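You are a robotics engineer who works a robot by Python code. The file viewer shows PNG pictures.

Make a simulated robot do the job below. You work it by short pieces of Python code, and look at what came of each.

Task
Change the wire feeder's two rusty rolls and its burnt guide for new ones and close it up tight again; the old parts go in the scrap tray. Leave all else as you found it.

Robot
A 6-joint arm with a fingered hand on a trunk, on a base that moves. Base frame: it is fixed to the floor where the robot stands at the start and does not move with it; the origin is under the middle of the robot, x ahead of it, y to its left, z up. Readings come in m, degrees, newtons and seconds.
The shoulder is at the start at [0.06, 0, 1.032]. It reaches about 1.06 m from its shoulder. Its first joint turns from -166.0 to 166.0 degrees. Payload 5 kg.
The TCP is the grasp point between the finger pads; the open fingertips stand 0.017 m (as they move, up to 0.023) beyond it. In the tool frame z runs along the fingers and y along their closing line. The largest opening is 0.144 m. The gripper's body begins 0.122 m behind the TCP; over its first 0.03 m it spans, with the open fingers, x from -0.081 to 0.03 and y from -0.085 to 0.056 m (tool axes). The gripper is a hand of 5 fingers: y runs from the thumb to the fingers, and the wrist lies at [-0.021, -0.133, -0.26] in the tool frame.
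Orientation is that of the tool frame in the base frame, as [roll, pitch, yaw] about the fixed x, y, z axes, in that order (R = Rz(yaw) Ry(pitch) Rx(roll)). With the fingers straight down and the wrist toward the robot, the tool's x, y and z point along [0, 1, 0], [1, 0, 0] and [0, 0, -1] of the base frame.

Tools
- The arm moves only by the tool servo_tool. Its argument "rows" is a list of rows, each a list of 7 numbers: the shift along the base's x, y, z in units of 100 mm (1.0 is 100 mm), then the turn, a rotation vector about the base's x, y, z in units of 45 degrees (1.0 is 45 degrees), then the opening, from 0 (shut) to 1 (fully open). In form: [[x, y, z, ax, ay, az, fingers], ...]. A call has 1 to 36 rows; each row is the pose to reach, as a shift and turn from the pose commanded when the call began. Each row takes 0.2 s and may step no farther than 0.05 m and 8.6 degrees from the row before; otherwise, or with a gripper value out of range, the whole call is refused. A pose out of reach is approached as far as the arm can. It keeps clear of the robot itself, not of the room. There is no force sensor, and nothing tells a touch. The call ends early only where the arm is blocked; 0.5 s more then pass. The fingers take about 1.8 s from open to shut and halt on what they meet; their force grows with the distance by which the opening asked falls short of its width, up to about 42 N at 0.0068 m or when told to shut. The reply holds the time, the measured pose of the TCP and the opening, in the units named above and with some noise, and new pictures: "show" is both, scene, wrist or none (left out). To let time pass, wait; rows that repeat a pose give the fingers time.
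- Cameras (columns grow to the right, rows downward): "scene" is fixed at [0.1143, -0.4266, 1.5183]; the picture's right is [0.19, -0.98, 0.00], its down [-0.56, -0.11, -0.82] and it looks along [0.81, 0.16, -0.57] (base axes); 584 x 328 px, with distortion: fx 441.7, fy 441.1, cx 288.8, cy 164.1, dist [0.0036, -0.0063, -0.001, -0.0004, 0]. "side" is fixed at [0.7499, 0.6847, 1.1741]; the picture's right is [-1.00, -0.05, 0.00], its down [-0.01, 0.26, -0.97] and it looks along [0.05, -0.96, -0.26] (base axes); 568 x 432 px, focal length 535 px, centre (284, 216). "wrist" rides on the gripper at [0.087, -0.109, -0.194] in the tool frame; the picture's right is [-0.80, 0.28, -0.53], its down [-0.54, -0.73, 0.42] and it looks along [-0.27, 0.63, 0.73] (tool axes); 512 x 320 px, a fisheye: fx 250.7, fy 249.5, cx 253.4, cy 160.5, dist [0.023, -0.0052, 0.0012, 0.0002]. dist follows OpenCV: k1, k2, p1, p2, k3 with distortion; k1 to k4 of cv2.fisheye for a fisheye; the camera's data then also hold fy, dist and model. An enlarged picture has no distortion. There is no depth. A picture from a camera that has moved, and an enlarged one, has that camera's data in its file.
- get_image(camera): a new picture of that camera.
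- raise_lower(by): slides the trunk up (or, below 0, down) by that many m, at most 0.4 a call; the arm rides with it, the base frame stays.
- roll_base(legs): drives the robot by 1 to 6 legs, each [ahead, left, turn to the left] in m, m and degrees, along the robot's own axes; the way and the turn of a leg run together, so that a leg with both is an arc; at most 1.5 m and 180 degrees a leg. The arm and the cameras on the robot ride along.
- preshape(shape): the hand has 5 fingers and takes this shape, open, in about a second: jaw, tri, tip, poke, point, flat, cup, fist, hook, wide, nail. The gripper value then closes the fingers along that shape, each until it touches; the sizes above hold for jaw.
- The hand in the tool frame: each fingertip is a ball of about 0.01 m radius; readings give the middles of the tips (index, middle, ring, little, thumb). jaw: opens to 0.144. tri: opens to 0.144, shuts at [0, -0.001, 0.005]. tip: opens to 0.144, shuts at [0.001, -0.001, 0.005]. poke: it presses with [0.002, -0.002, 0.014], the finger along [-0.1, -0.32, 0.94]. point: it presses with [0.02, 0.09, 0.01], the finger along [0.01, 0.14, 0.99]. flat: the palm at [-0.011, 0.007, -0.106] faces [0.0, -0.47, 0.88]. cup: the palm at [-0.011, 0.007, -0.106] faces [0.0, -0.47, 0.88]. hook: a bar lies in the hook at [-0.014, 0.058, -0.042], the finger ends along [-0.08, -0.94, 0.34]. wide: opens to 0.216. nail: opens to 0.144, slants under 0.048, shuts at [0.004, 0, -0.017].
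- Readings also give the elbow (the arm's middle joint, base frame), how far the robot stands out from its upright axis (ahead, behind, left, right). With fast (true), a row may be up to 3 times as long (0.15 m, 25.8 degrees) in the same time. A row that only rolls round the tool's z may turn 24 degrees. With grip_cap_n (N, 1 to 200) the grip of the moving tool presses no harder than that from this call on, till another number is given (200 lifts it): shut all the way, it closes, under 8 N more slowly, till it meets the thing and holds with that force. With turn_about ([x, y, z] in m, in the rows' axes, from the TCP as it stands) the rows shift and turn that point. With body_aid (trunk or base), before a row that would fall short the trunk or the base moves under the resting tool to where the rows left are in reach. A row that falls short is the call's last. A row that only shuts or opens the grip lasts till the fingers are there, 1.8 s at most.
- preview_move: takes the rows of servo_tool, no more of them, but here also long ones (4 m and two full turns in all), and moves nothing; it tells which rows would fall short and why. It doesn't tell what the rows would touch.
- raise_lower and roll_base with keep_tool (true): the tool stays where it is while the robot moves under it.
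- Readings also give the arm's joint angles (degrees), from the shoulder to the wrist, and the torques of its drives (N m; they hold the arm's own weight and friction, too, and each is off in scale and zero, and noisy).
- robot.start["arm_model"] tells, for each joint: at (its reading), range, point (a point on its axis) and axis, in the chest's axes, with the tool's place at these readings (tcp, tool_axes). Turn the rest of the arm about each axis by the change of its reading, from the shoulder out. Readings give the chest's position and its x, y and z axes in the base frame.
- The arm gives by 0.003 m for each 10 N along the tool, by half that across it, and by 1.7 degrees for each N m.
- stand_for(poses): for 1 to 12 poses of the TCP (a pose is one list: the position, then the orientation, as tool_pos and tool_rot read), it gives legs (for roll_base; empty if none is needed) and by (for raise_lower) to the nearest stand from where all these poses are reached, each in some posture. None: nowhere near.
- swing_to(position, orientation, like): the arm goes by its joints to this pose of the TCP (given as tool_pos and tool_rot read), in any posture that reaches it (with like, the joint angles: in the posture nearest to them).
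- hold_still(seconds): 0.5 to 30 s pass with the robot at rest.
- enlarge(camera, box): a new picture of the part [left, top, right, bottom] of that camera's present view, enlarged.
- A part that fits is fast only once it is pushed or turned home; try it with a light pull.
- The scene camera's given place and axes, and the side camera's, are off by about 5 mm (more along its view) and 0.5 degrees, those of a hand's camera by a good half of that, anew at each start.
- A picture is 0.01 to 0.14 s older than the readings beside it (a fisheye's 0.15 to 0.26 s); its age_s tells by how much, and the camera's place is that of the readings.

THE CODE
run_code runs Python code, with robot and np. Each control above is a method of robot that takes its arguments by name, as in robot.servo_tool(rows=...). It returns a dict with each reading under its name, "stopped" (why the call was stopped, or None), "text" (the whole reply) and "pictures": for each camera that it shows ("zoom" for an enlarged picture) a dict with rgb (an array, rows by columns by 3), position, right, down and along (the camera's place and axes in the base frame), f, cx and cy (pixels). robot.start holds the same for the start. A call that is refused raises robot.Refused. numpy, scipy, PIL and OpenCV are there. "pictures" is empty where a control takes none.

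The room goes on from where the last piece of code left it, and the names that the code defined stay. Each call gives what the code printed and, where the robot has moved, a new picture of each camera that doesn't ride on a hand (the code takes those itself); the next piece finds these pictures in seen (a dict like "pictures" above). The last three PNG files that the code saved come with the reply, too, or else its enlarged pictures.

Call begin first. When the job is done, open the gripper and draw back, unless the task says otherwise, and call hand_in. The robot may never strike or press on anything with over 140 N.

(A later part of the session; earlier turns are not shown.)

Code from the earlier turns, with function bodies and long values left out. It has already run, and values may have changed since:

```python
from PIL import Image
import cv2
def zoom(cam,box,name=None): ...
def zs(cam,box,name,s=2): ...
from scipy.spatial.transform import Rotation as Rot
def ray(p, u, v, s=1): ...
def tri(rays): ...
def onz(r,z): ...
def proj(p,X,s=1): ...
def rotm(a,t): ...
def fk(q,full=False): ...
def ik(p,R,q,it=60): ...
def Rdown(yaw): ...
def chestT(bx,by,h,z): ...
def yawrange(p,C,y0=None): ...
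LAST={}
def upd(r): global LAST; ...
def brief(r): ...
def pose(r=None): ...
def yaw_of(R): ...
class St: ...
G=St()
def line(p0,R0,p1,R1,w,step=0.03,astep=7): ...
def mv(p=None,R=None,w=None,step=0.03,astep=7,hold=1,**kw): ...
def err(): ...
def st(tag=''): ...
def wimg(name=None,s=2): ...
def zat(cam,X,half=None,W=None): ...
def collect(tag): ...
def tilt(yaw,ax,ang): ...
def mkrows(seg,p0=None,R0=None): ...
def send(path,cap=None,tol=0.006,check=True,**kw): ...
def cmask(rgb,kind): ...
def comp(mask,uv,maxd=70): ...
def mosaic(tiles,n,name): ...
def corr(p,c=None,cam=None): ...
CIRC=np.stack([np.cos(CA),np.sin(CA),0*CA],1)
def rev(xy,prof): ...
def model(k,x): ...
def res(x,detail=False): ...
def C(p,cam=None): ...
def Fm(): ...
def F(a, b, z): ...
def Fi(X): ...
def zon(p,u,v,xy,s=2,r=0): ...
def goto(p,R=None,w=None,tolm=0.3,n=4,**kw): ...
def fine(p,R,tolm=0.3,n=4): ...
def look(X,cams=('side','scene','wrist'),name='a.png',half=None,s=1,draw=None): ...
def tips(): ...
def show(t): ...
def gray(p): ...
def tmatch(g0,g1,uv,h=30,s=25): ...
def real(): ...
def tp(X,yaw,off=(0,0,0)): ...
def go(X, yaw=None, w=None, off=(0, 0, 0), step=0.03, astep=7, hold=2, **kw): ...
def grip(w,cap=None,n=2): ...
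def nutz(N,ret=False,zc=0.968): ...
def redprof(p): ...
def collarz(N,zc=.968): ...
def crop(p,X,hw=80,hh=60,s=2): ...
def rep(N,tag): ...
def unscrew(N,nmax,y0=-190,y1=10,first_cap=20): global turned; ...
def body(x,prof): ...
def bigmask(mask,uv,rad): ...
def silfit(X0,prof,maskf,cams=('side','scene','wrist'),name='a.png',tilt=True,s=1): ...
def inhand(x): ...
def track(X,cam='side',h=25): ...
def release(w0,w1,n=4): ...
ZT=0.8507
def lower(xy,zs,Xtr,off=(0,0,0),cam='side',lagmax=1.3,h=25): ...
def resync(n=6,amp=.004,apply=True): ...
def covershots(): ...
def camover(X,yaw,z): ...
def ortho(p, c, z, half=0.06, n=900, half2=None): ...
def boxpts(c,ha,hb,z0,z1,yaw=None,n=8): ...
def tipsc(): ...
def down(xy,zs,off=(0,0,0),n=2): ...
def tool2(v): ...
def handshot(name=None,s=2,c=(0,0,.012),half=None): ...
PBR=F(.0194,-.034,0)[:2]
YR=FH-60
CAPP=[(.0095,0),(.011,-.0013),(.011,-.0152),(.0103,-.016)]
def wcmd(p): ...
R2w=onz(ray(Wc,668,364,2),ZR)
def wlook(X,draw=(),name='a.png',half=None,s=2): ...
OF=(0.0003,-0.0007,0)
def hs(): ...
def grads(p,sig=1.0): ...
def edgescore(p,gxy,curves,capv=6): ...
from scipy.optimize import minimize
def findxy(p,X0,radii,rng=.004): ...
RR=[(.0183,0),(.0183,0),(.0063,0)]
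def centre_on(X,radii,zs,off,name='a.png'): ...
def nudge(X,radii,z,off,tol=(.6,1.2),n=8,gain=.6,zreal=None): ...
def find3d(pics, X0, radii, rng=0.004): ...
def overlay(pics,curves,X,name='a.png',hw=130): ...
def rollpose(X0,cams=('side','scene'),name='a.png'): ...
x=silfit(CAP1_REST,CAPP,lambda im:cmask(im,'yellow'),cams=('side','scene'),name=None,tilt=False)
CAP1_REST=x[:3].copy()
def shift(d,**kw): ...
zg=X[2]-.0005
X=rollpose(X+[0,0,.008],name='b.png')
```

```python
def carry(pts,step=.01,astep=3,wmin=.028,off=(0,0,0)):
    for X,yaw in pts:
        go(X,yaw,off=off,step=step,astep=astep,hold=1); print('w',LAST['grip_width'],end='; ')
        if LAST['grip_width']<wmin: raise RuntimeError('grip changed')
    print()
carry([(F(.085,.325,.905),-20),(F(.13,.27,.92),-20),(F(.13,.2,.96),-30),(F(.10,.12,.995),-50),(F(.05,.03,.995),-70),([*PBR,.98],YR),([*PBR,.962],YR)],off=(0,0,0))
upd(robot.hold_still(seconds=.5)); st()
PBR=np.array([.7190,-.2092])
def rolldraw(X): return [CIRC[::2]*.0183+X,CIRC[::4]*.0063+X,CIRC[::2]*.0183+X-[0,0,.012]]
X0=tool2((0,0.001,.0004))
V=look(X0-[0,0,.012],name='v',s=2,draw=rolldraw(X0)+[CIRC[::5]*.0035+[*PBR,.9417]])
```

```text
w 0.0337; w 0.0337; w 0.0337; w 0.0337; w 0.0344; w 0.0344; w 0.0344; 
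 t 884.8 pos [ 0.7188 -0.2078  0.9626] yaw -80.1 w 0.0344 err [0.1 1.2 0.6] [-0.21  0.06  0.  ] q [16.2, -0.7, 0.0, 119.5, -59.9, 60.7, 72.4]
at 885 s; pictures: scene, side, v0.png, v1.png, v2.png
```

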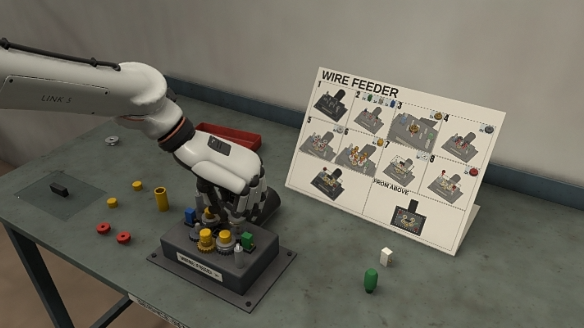

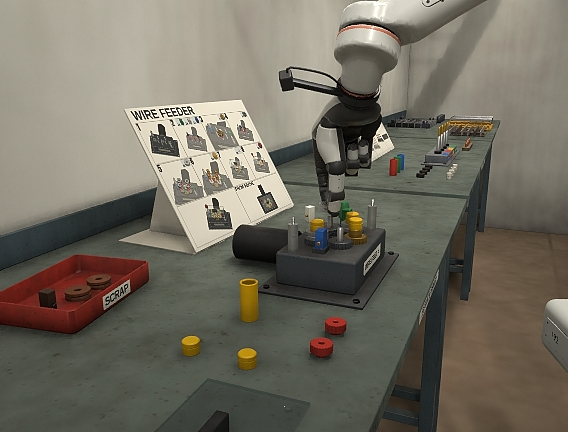

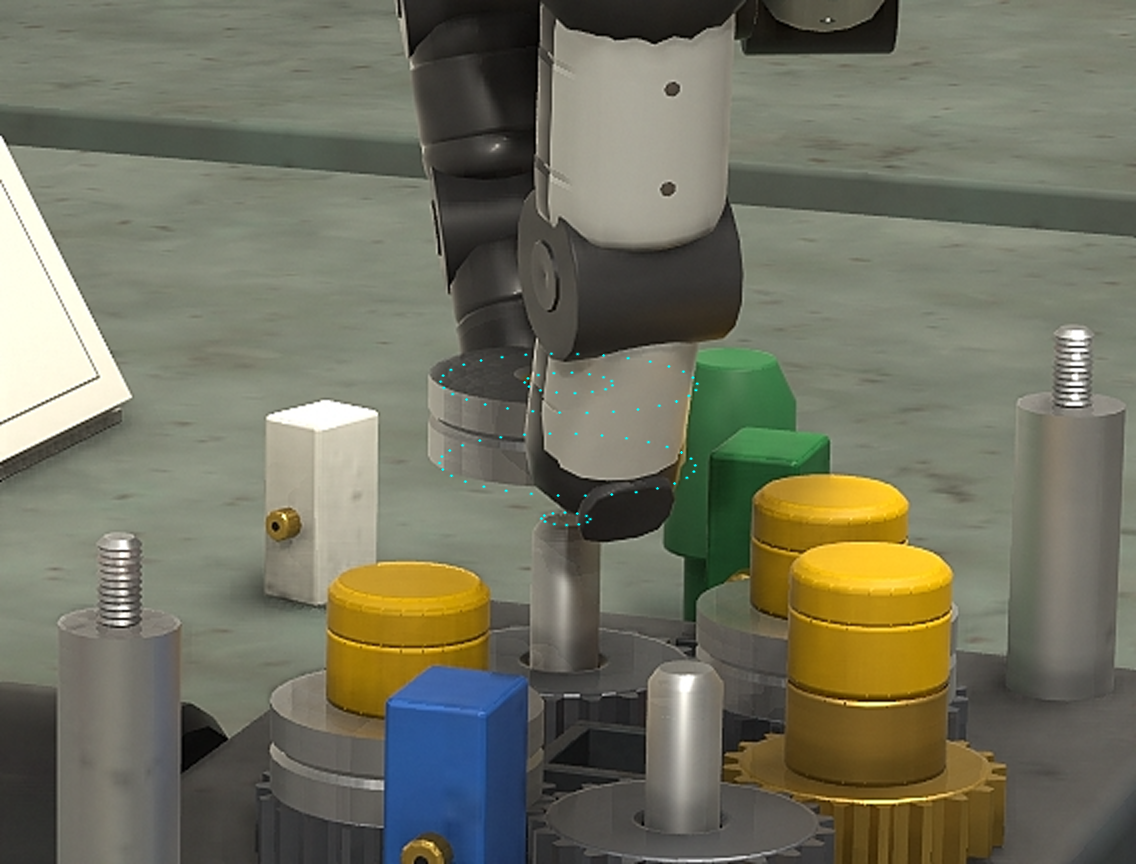

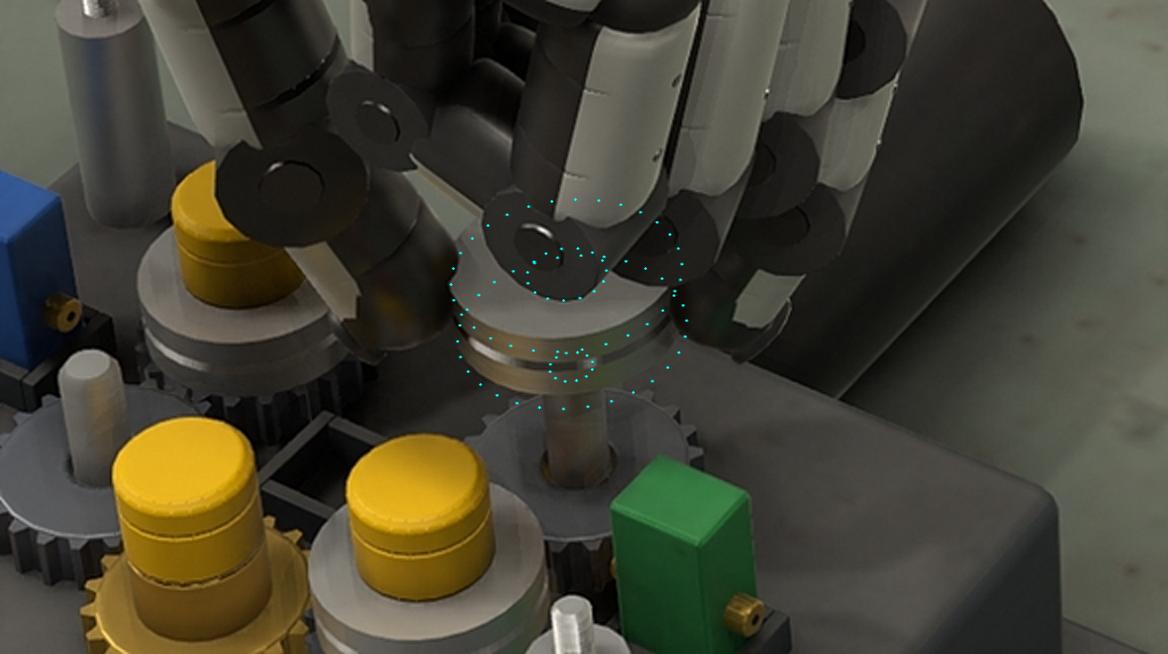

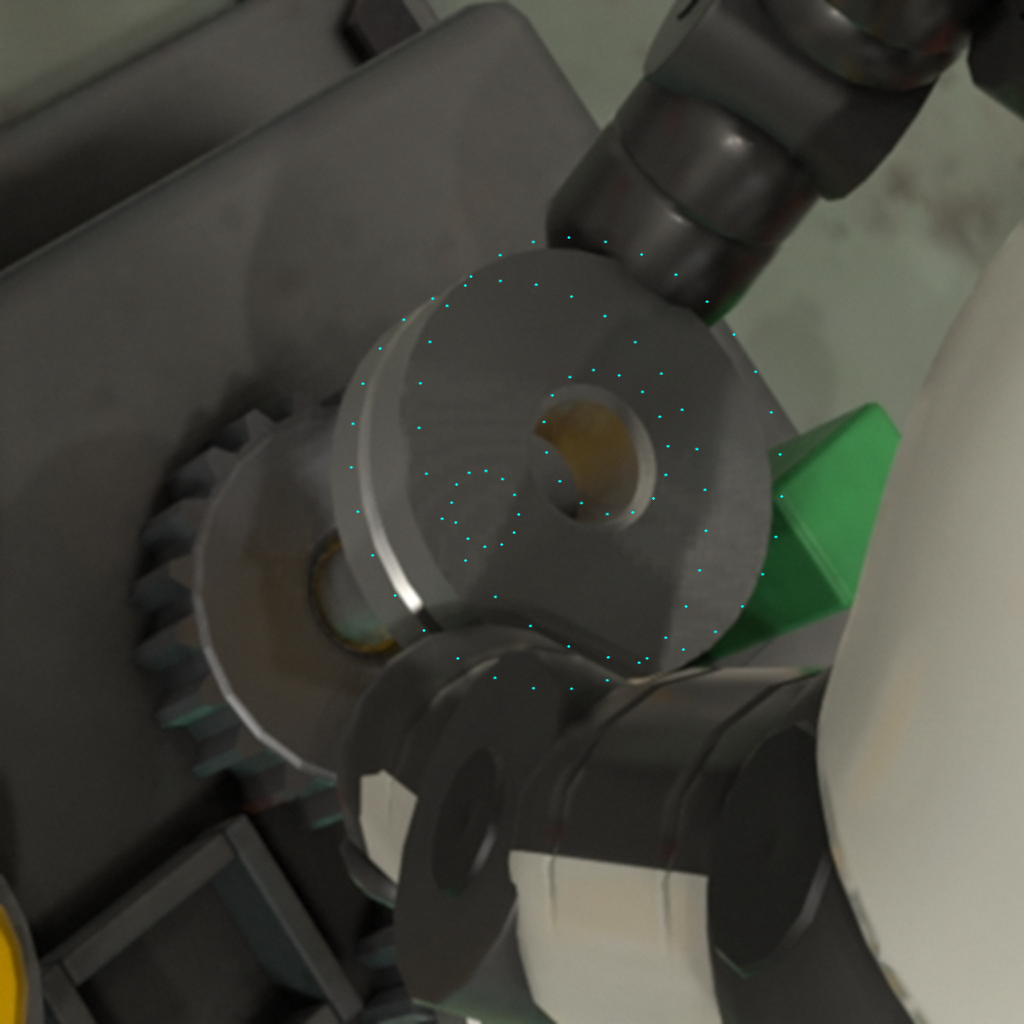

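```python
def posefit(pics,X0,curves_fn,rng=.003,stepm=.00075,tilt=False):
    gs=[grads(p,1.2) for p in pics]; X0=np.array(X0,float)
    def f(d):
        return -sum(edgescore(p,g,curves_fn(X0+np.array(d[:3])/1000,p,*d[3:])) for p,g in zip(pics,gs))
    gr=np.arange(-rng,rng+1e-9,stepm)*1000
    cand=sorted((f((a,b,c)),a,b,c) for a in gr for b in gr for c in gr)[:4]
    best=None
    for c in cand:
        x0=np.array(list(c[1:])+([0,0] if tilt else [])); n=len(x0)
        o=minimize(f,x0,method='Nelder-Mead',options=dict(xatol=.02,fatol=.02,initial_simplex=x0+np.vstack([np.zeros(n),np.diag(([.4]*3+[1.5]*2)[:n])])))
        if best is None or o.fun<best.fun: best=o
    return X0+best.x[:3]/1000,best.x[3:],-best.fun
def cylcurves(X,p,rings,R,h,tx=0,ty=0):
    # rings: (r,dz,part) part: 'all' or 'near'; plus the two side lines
    M=Rot.from_rotvec([tx,ty,0],degrees=True).as_matrix()
    v=p['position']-X; a=np.arctan2(v[1],v[0]); out=[]
    for r,dz,part in rings:
        t=a+(np.radians(np.arange(0,360,6)) if part=='all' else np.radians(np.arange(-84,85,6)))
        out.append(np.stack([r*np.cos(t),r*np.sin(t),np.full(len(t),dz)],1)@M.T+X)
    for s in(-1,1):
        t=a+s*np.pi/2; zz=np.linspace(-.0015,-h+.0015,14); out.append(np.stack([np.full(14,R*np.cos(t)),np.full(14,R*np.sin(t)),zz],1)@M.T+X)
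    return out
def rollc(X,p,tx=0,ty=0): return cylcurves(X,p,[(.0183,0,'all'),(.0063,0,'all'),(.0183,-.012,'near')],.0183,.012,tx,ty)
def fit(fn,X0,cams=('side','scene'),name='a.png',rng=.003,tilt=False,extra=(),dz=-.008):
    pics=[C(zat(c,np.array(X0)+[0,0,dz])) for c in cams]; X,t,s=posefit(pics,X0,fn,rng,tilt=tilt)
    ims=[]
    for p in pics:
        im=cv2.resize(p['rgb'],None,fx=2,fy=2,interpolation=cv2.INTER_CUBIC)
        for D in [c[::2] for c in fn(X,p,*t)]+list(extra):
            for u,v in proj(p,D,2): cv2.circle(im,(int(u*16),int(v*16)),14,(0,255,255),-1,cv2.LINE_AA,4)
        u,v=proj(p,X+[0,0,dz],2)[0].astype(int); ims.append(np.array(Image.fromarray(im).crop((u-240,v-200,u+240,v+200))))
    if name: mosaic(ims,len(ims),name)
    print('fit',X,'tilt',np.round(t,1),'score %.0f'%s,'in tool',(G.R.T@(X-G.p)*1000).round(1))
    return X
X=fit(rollc,X0+[.001,.001,.0005],tilt=True); print((X[:2]-PBR)*1000)
d=np.r_[PBR-X[:2],.9417+.012+.002-X[2]]; shift(d,step=.003); X=fit(rollc,X+d,name='b.png',rng=.0015,tilt=True); print((X[:2]-PBR)*1000)
```

```text
fit [ 0.7205 -0.2099  0.9629] tilt [-0.7  0.3] score 120 in tool [ 1.6  1.1 -0.9]
[ 1.5082 -0.6506]
fit [ 0.7199 -0.2088  0.9556] tilt [0.3 0.3] score 127 in tool [ 2.5  0.9 -0.7]
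[0.8622 0.3975]
at 886 s; pictures: scene, side, a.png, b.png
```

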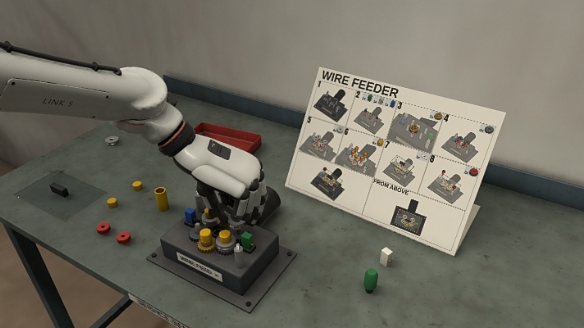

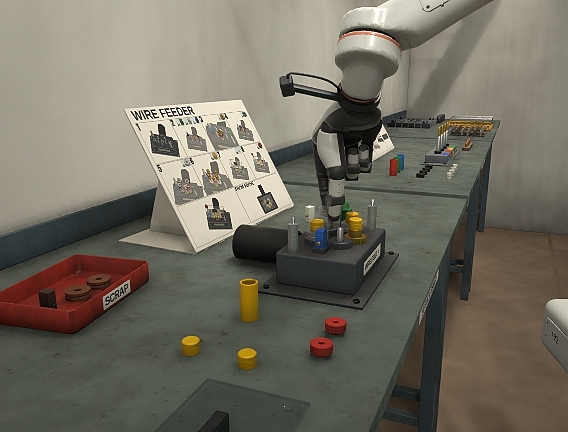

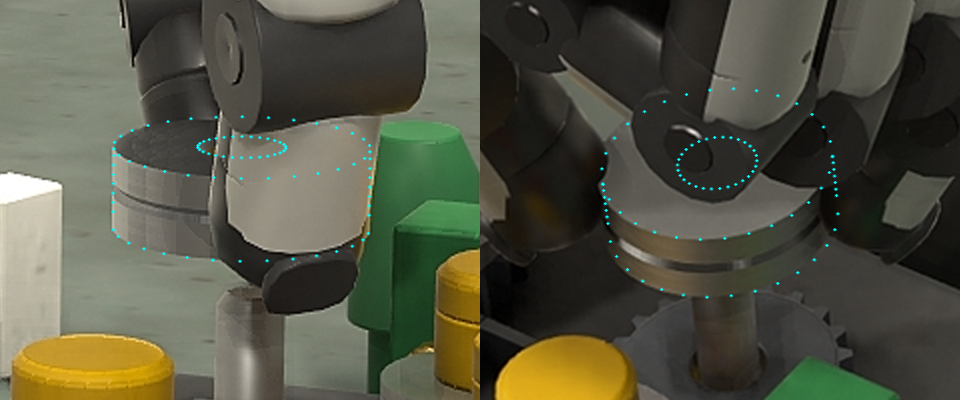

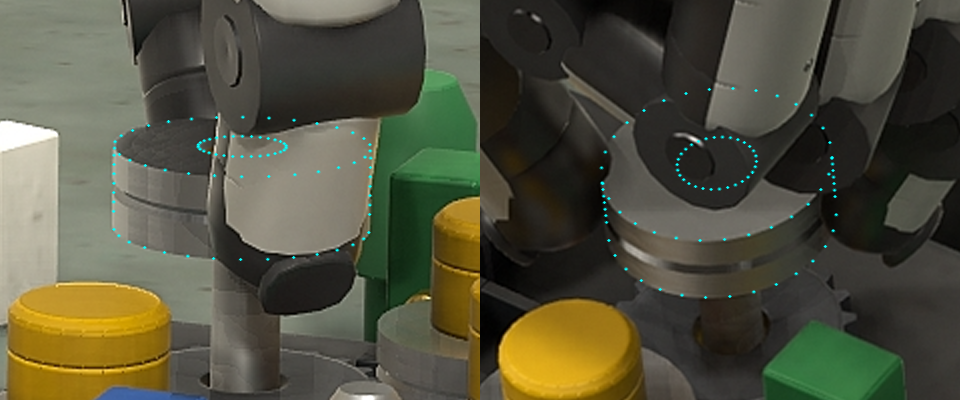

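```python
def insert(fn,X,target,zs,gain=.6,lagmax=1.8,name='a.png',cams=('side','scene')):
    for z in zs:
        d=np.r_[(np.array(target[:2])-X[:2])*gain,z-X[2]]; shift(d,step=.002)
        X=fit(fn,X+d,name=name,rng=.0015,cams=cams); lag=(X[2]-z)*1000
        print('   off axis',((X[:2]-target[:2])*1000).round(1),'lag %.1f'%lag,'w',LAST['grip_width'],'tq',LAST['joint torques'][:4])
        if lag>lagmax: print('   HELD UP'); break
    return X
X=insert(rollc,X,PBR,(.9535,.951,.948,.944,.940,.937,.935))
print(G.p)
```

```text
fit [ 0.7191 -0.2084  0.954 ] tilt [] score 128 in tool [ 2.4  0.2 -1.2]
   off axis [0.1 0.8] lag 0.5 w 0.0344 tq [-1.24, -17.28, 1.56, -15.67]
fit [ 0.7194 -0.2094  0.9515] tilt [] score 131 in tool [ 2.6  0.8 -1.7]
   off axis [ 0.4 -0.2] lag 0.5 w 0.0344 tq [-1.48, -17.35, 2.32, -16.33]
fit [ 0.7189 -0.2091  0.9466] tilt [] score 136 in tool [ 2.4  0.5 -0.3]
   off axis [-0.1  0.1] lag -1.4 w 0.0344 tq [-0.8, -16.82, 1.8, -15.78]
fit [ 0.7191 -0.2094  0.9443] tilt [] score 133 in tool [ 2.5  0.8 -0.6]
   off axis [ 0.1 -0.2] lag 0.3 w 0.0344 tq [-0.18, -16.82, 1.5, -15.57]
fit [ 0.7187 -0.2097  0.9407] tilt [] score 132 in tool [ 2.1  1.1 -1.3]
   off axis [-0.3 -0.5] lag 0.7 w 0.0345 tq [-1.27, -17.23, 1.97, -16.06]
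fit [ 0.7182 -0.209   0.9364] tilt [] score 118 in tool [ 1.5  0.6 -0.7]
   off axis [-0.8  0.2] lag -0.6 w 0.0345 tq [-0.97, -17.56, 1.86, -15.31]
fit [ 0.7191 -0.2089  0.9355] tilt [] score 111 in tool [ 1.9  0.5 -1.2]
   off axis [0.1 0.3] lag 0.5 w 0.0345 tq [-1.2, -17.23, 2.57, -15.47]
[ 0.7171 -0.2088  0.9343]
at 892 s; pictures: scene, side, a.png
```

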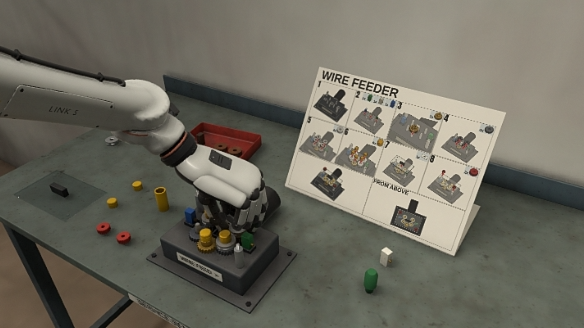

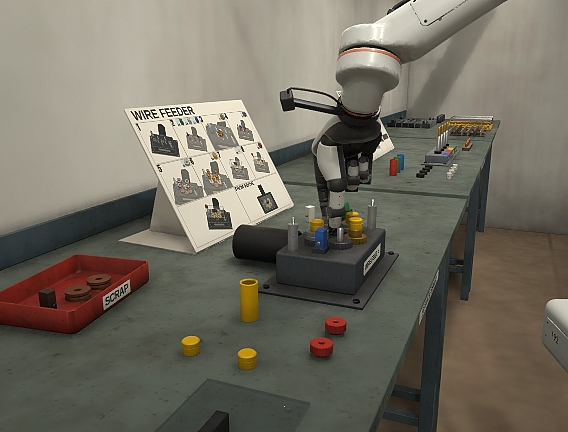

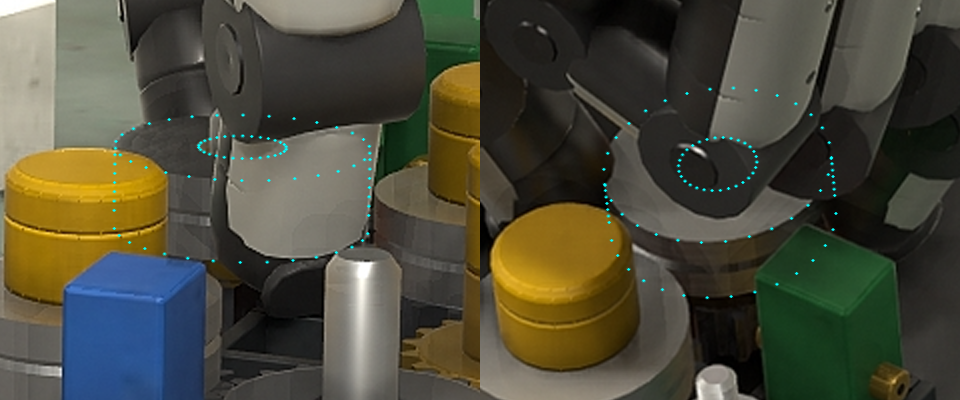

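```python
X=insert(rollc,X,PBR,(.9335,),name=None)
print(release(.035,.043)); shift([0,0,.04],step=.005); go(F(.03,.05,1.02),-40,.047); go(F(.15,.4,1.02),-10,.047)
X=fit(rollc,[*PBR,.933],rng=.002); print((X[:2]-PBR)*1000)
X2=fit(rollc,F(.0194,.034,.933),rng=.002,name='b.png')
go([*R2w[:2],.95],15,.047); st()
```

```text
fit [ 0.719  -0.2093  0.9345] tilt [] score 103 in tool [ 1.8  0.7 -2.2]
   off axis [ 0.  -0.1] lag 1.0 w 0.0342 tq [-0.75, -15.64, 2.07, -13.64]
0.0442
fit [ 0.7191 -0.2095  0.9328] tilt [] score 227 in tool [-404.8 -204.3   87.2]
[ 0.0873 -0.3462]
fit [ 0.7423 -0.1453  0.9328] tilt [] score 167 in tool [-337.5 -192.5   87.2]
 t 904.9 pos [1.0855 0.2827 0.9492] yaw 15.0 w 0.0477 err [ 1.3 -0.8 -0.8] [-0.14 -0.24  0.  ] q [-15.8, 50.0, 0.0, 48.1, -14.6, 52.0, -12.6]
at 905 s; pictures: scene, side, a.png, b.png
```

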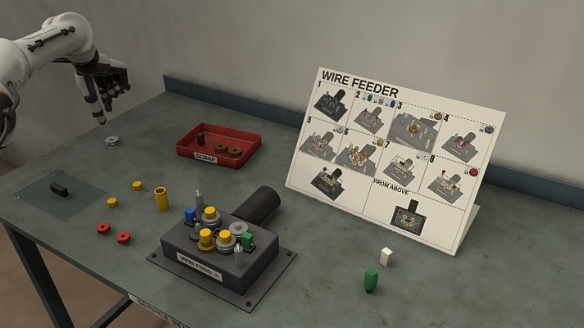

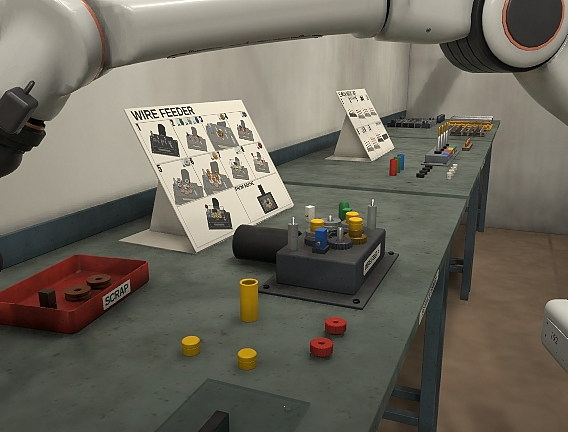

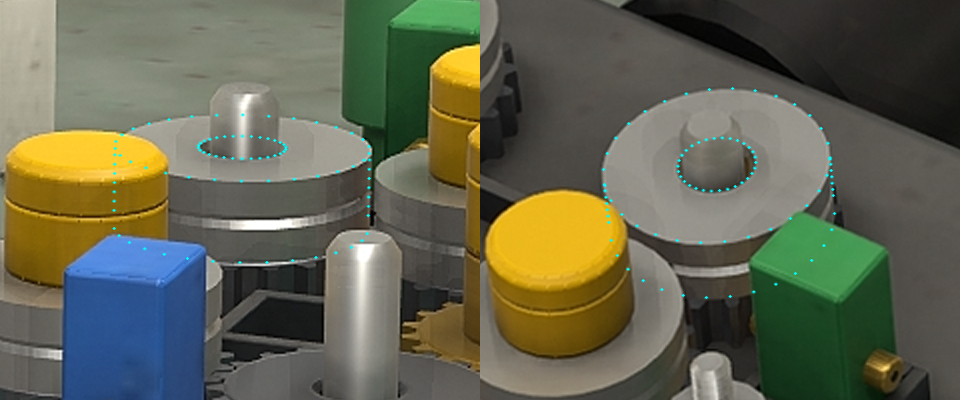

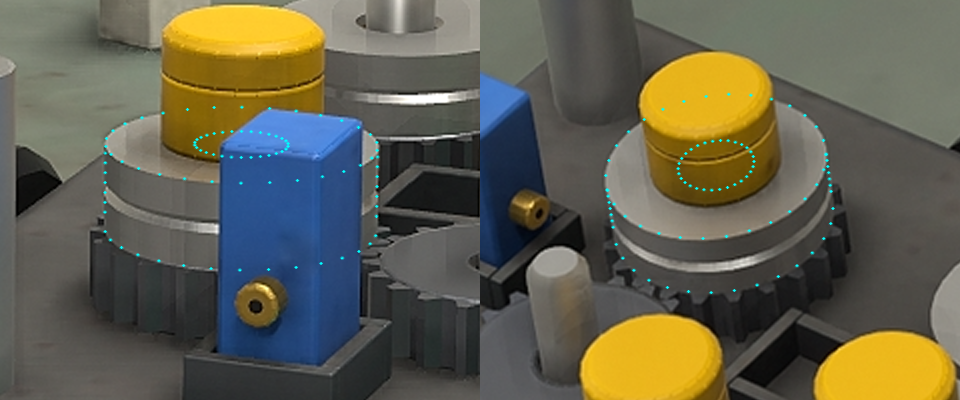

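```python
RB=centre_on(R2w,RR,(.89,.875),OF)
RB=nudge(RB,RR,.8680,OF,zreal=.8682)
down(RB,(.867,.866,.8655),OF)
print(grip(0,cap=7,n=3),LAST['fingertips'][0],LAST['fingertips'][4])
tiles=[hs()]
down(RB,(.868,.8705),OF); tiles.append(hs())
mosaic(tiles,2,'a.png'); print(Fi(RB))
```

```text
z 0.89 shift [ 1.8 -0.7  0. ] score 109 in tool [-0.8  0.9 27.3] [ 0.8  0.8 -1.1]
z 0.875 shift [-4.7  0.3  0. ] score 125 in tool [ 1.8 -5.2 12.3] [ 2.1  0.5 -0.2]
in tool err [1.3 3.2] score 132 [ 0.6 -1.8  0.9]
in tool err [-0.2  0.9] score 127 [ 1.  -0.3 -0.3]
0.8670 err [ 1.4 -0.7  0.3] w 0.0477 tq [-1.25, -35.1, 2.24, -17.45, 0.09, -1.8, -0.18] [0.0, 0.0336, 0.0062] [-0.001, -0.035, 0.0041]
0.8660 err [ 2.7 -0.8  1.1] w 0.048 tq [-1.15, -34.34, 1.69, -16.36, 0.3, -1.63, -0.22] [0.0, 0.0336, 0.0062] [-0.001, -0.035, 0.0041]
0.8655 err [ 2.8 -0.6  1.6] w 0.0475 tq [-1.91, -34.29, 1.58, -16.32, 0.23, -1.75, -0.16] [0.0002, 0.0331, 0.0057] [-0.001, -0.035, 0.0041]
0.0339 [-0.0001, 0.0257, 0.0054] [0.0006, -0.029, 0.004]
0.8680 err [ 1.8 -0.8  0.5] w 0.0328 tq [-1.13, -36.05, 2.02, -18.57, 0.19, -1.92, -0.17] [0.0001, 0.0251, 0.0065] [0.0005, -0.0283, 0.0034]
0.8705 err [0.9 1.1 0.7] w 0.0328 tq [-1.42, -36.31, 1.44, -17.98, 0.1, -1.91, -0.15] [0.0001, 0.0251, 0.0065] [0.0005, -0.0283, 0.0034]
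[0.1918 0.5545 0.8627]
at 919 s; pictures: scene, side, a.png
```

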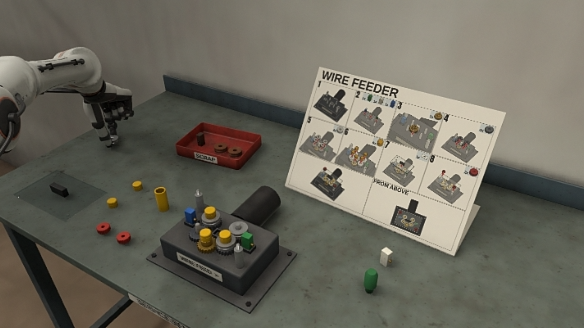

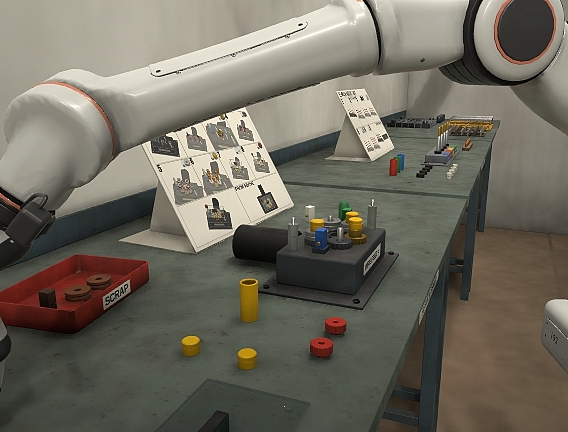

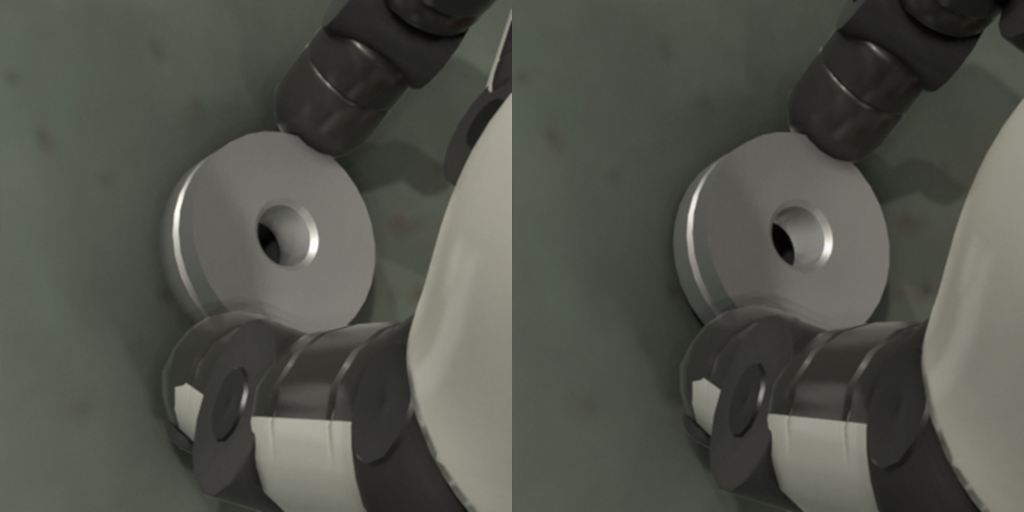

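```python
carry([(F(.165,.51,.871),5),(F(.145,.45,.871),-8),(F(.145,.39,.871),-20),(F(.145,.325,.871),-20),(F(.145,.325,.888),-20)],step=.007,astep=1.5,wmin=.031,off=OF)
x=silfit(CAP1_REST,CAPP,lambda im:cmask(im,'yellow'),cams=('side','scene'),name=None,tilt=False); CAP1_REST=x[:3].copy(); print(CAP1_REST)
go([*CAP1_REST[:2],.887],off=(-.001,.0015,0),step=.008); print(LAST['grip_width'])
X=fit(rollc,tool2((-.001,.0015,.005)),tilt=True); print((X-CAP1_REST)*1000)
```

```text
w 0.0328; w 0.0328; w 0.0328; w 0.0328; w 0.0328; 
[0.8962 0.1069 0.8671]
0.0329
fit [0.8971 0.1064 0.8837] tilt [ 0.  -0.9] score 232 in tool [-1.2  2.5  3.3]
[ 0.9135 -0.5078 16.5438]
at 931 s; pictures: scene, side, a.png
```

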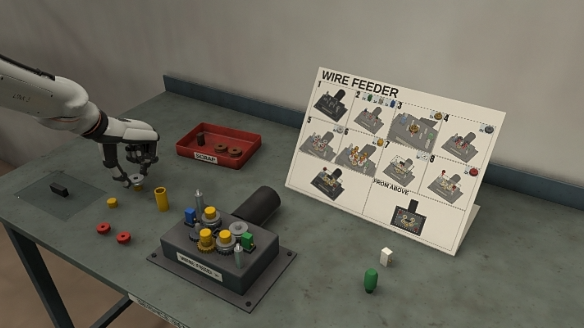

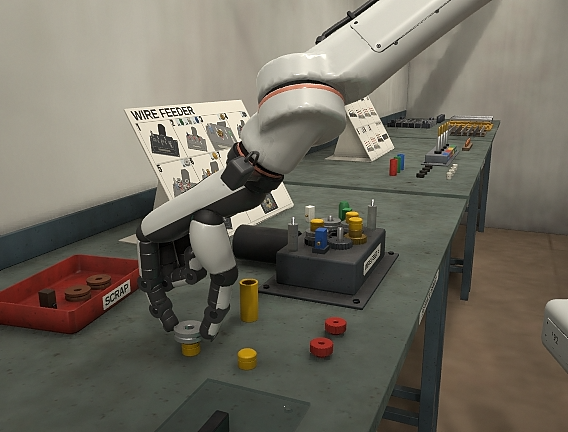

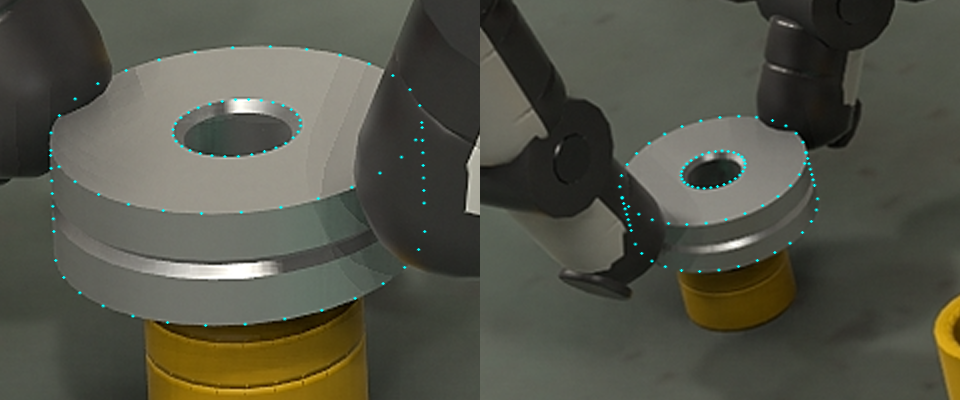

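```python
X=insert(rollc,X,CAP1_REST,(.8812,.8788),name=None)
print(release(.034,.046,6))
X=fit(rollc,X,rng=.0015,name=None)
aim=nudge(np.r_[tool2(OF)[:2],X[2]],RR,X[2]-.0008,OF,tol=(.8,1.3))
print(grip(0,cap=10,n=3),LAST['fingertips'][0],LAST['fingertips'][4])
X=fit(rollc,X,rng=.0015,name=None)
shift([0,0,.008],step=.002)
X=fit(rollc,X+[0,0,.008],name='b.png',tilt=True); print(LAST['grip_width'])
```

```text
fit [0.8965 0.1063 0.8811] tilt [] score 236 in tool [-1.5  2.7  3.4]
   off axis [ 0.4 -0.6] lag -0.1 w 0.0329 tq [-0.83, -23.74, 1.88, -15.76]
fit [0.896  0.1068 0.8795] tilt [] score 238 in tool [-1.4  2.4  2.7]
   off axis [-0.1 -0. ] lag 0.7 w 0.0326 tq [-1.68, -22.8, 1.31, -15.1]
0.0448
fit [0.8959 0.1068 0.8795] tilt [] score 283 in tool [-1.5  2.2  2.7]
in tool err [-0.5 -0.6] score 129 [ 1.2 -0.1  1.2]
0.0322 [-0.0004, 0.0246, 0.006] [-0.0001, -0.0281, 0.0044]
fit [0.8949 0.1071 0.8795] tilt [] score 265 in tool [-1.6  1.1 -0.8]
fit [0.8951 0.1075 0.8872] tilt [ 0.  -0.1] score 256 in tool [-1.1  1.2 -0.5]
0.0323
at 941 s; pictures: scene, side, b.png
```

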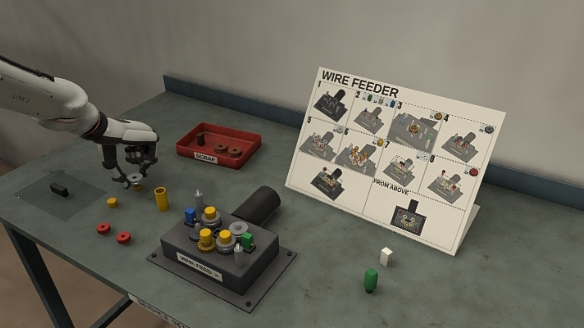

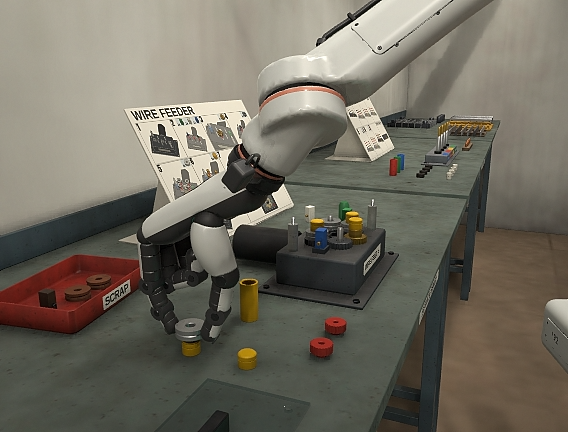

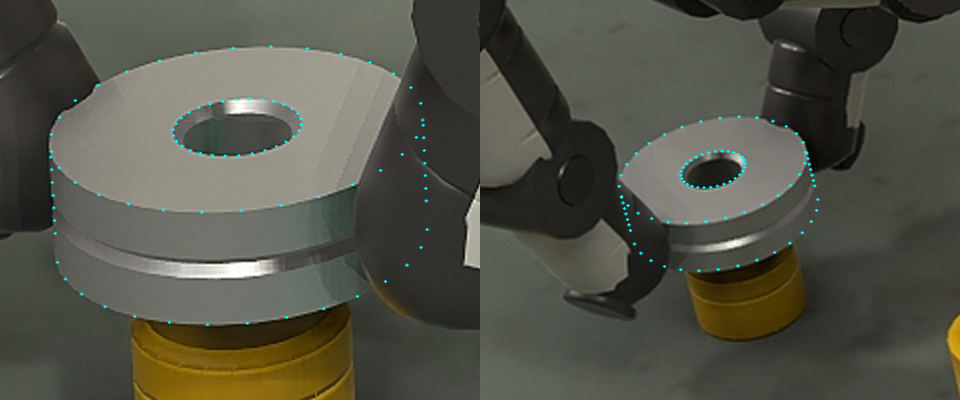

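```python
PFL=np.array([.7059,-.1323])
carry([(F(.085,.325,.905),-20),(F(.13,.27,.92),-20),(F(.13,.2,.96),-30),(F(.10,.12,.995),-50),(F(.03,.05,.995),-70),([*PFL,.98],YR),([*PFL,.961],YR)],off=(0.001,0.0005,0))
upd(robot.hold_still(seconds=.5)); st()
X=fit(rollc,tool2((.001,.0005,-.001)),tilt=True); print((X[:2]-PFL)*1000)
d=np.r_[PFL-X[:2],.9417+.012+.002-X[2]]; shift(d,step=.003); X=fit(rollc,X+d,name='b.png',rng=.0015,tilt=True); print((X[:2]-PFL)*1000)
```

```text
w 0.0323; w 0.0321; w 0.0319; w 0.0319; w 0.0319; w 0.0319; w 0.0319; 
 t 954.9 pos [ 0.7064 -0.1324  0.9615] yaw -80.0 w 0.0319 err [ 1.6 -0.4  0.5] [-0.39 -0.07  0.1 ] q [5.7, -5.1, 0.0, 124.5, -62.2, 67.8, 78.9]
fit [ 0.7047 -0.1318  0.9611] tilt [ 0.9 -0.6] score 161 in tool [-0.1 -0.2 -0.1]
[-1.248   0.5293]
fit [ 0.7072 -0.1316  0.9557] tilt [ 0.5 -1.2] score 156 in tool [ 1.2 -0.7 -0.1]
[1.2627 0.6784]
at 956 s; pictures: scene, side, a.png, b.png
```

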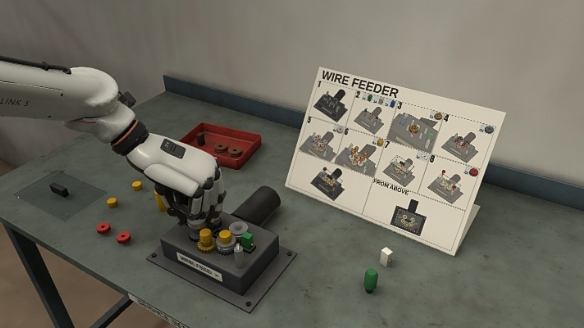

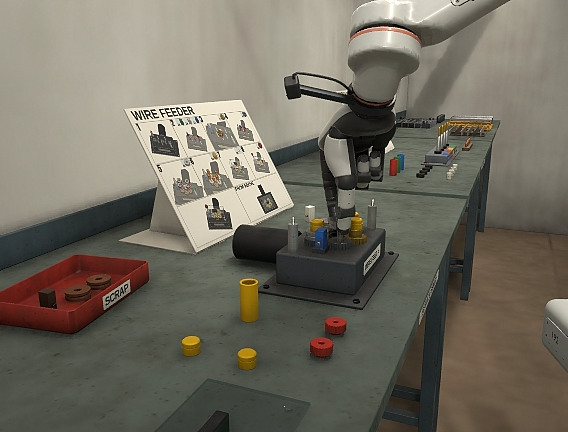

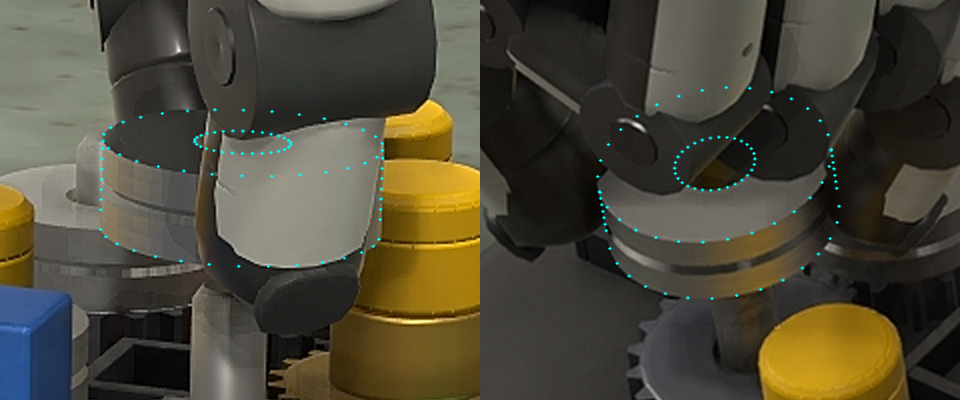

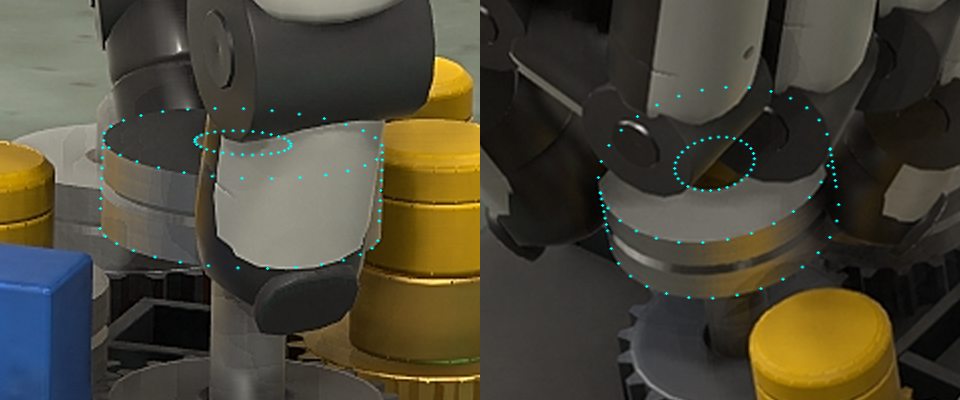

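```python
X=insert(rollc,X,PFL,(.9545,.9525,.950,.947,.943,.940,.937,.935))
print(G.p)
```

```text
fit [ 0.7065 -0.1328  0.9541] tilt [] score 159 in tool [1.1 0.1 0.3]
   off axis [ 0.6 -0.5] lag -0.4 w 0.0319 tq [-1.16, -15.75, 2.05, -14.49]
fit [ 0.7059 -0.1329  0.9523] tilt [] score 158 in tool [0.9 0.5 0.5]
   off axis [ 0.  -0.6] lag -0.2 w 0.0319 tq [-1.16, -15.18, 1.66, -15.11]
fit [ 0.7058 -0.1317  0.9507] tilt [] score 157 in tool [ 0.9 -0.4 -0.2]
   off axis [-0.1  0.6] lag 0.7 w 0.0319 tq [-0.71, -14.71, 1.8, -15.29]
fit [ 0.706  -0.1326  0.9472] tilt [] score 152 in tool [ 0.9  0.1 -0.4]
   off axis [ 0.1 -0.3] lag 0.2 w 0.0319 tq [-0.75, -15.8, 2.07, -15.22]
fit [ 0.7054 -0.1322  0.9435] tilt [] score 150 in tool [ 0.4 -0.1 -0.9]
   off axis [-0.5  0.1] lag 0.5 w 0.0319 tq [-0.85, -15.32, 1.91, -15.34]
fit [ 0.706  -0.1323  0.9401] tilt [] score 149 in tool [ 0.7 -0.  -1. ]
   off axis [ 0.1 -0. ] lag 0.1 w 0.0319 tq [-1.44, -15.64, 1.95, -15.1]
fit [ 0.7063 -0.1313  0.9364] tilt [] score 145 in tool [ 1.2 -1.  -0.4]
   off axis [0.4 1. ] lag -0.6 w 0.0316 tq [-1.69, -15.31, 1.29, -15.04]
fit [ 0.7062 -0.132   0.9361] tilt [] score 145 in tool [ 1.3 -0.9 -1.5]
   off axis [0.3 0.3] lag 1.1 w 0.0316 tq [-0.78, -14.32, 1.54, -14.08]
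[ 0.705  -0.1331  0.9346]
at 963 s; pictures: scene, side, a.png
```

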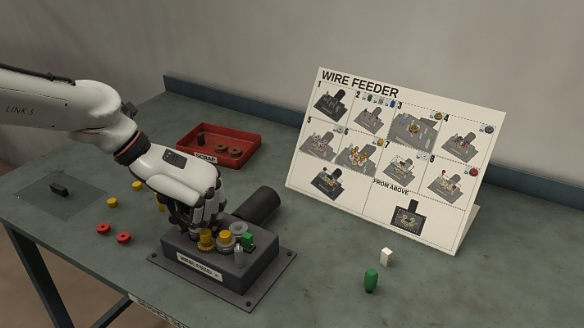

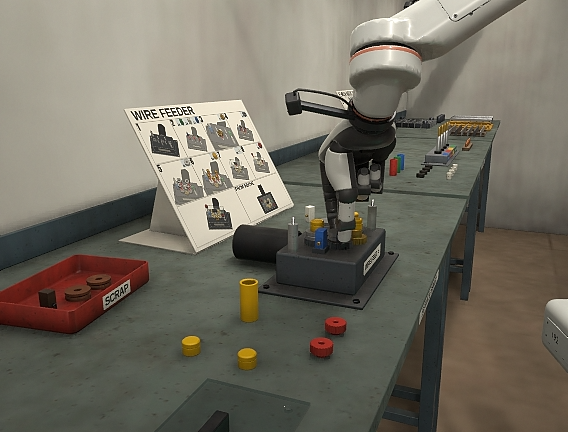

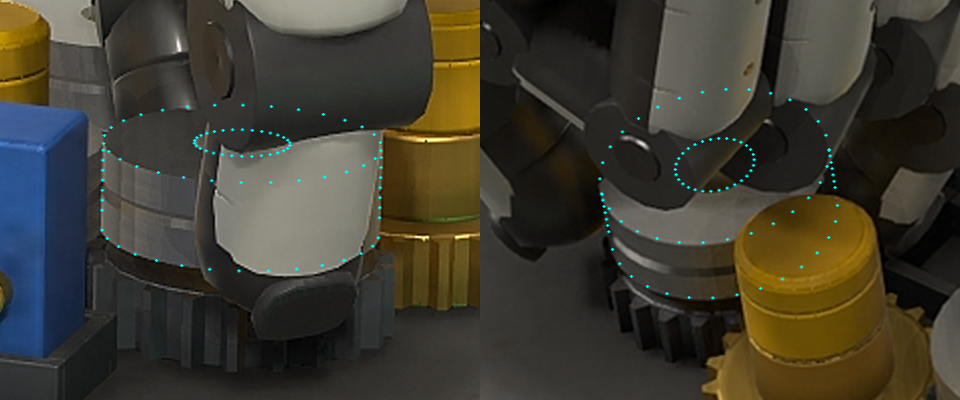

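```python
shift([0,0,.0006]); print(release(.034,.043)); shift([0,0,.04],step=.005); go([*PFL,1.03],None,.03)
WG=np.array([.755,-.497,ZT+.036])
go([.72,-.40,1.03],-90,.03); 
X=fit(rollc,[*PFL,.933],rng=.002); print((X[:2]-PFL)*1000)
go([.735,-.52,.99],-105,.03); upd(robot.hold_still(seconds=.5)); st()
V=look(WG-[0,0,.015],name='v',s=2,cams=('wrist','scene'))
```

```text
0.0435
fit [ 0.706  -0.1316  0.9326] tilt [] score 267 in tool [ -14.  -268.4   97.4]
[0.0656 0.6708]
 t 974.2 pos [ 0.7378 -0.5201  0.9901] yaw -105.1 w 0.0293 err [ 2.8 -0.1  0.1] [-0.36  0.2  -0.1 ] q [41.4, 32.7, 0.0, 70.9, -58.3, 74.7, 56.0]
at 974 s; pictures: scene, side, a.png, v0.png, v1.png
```

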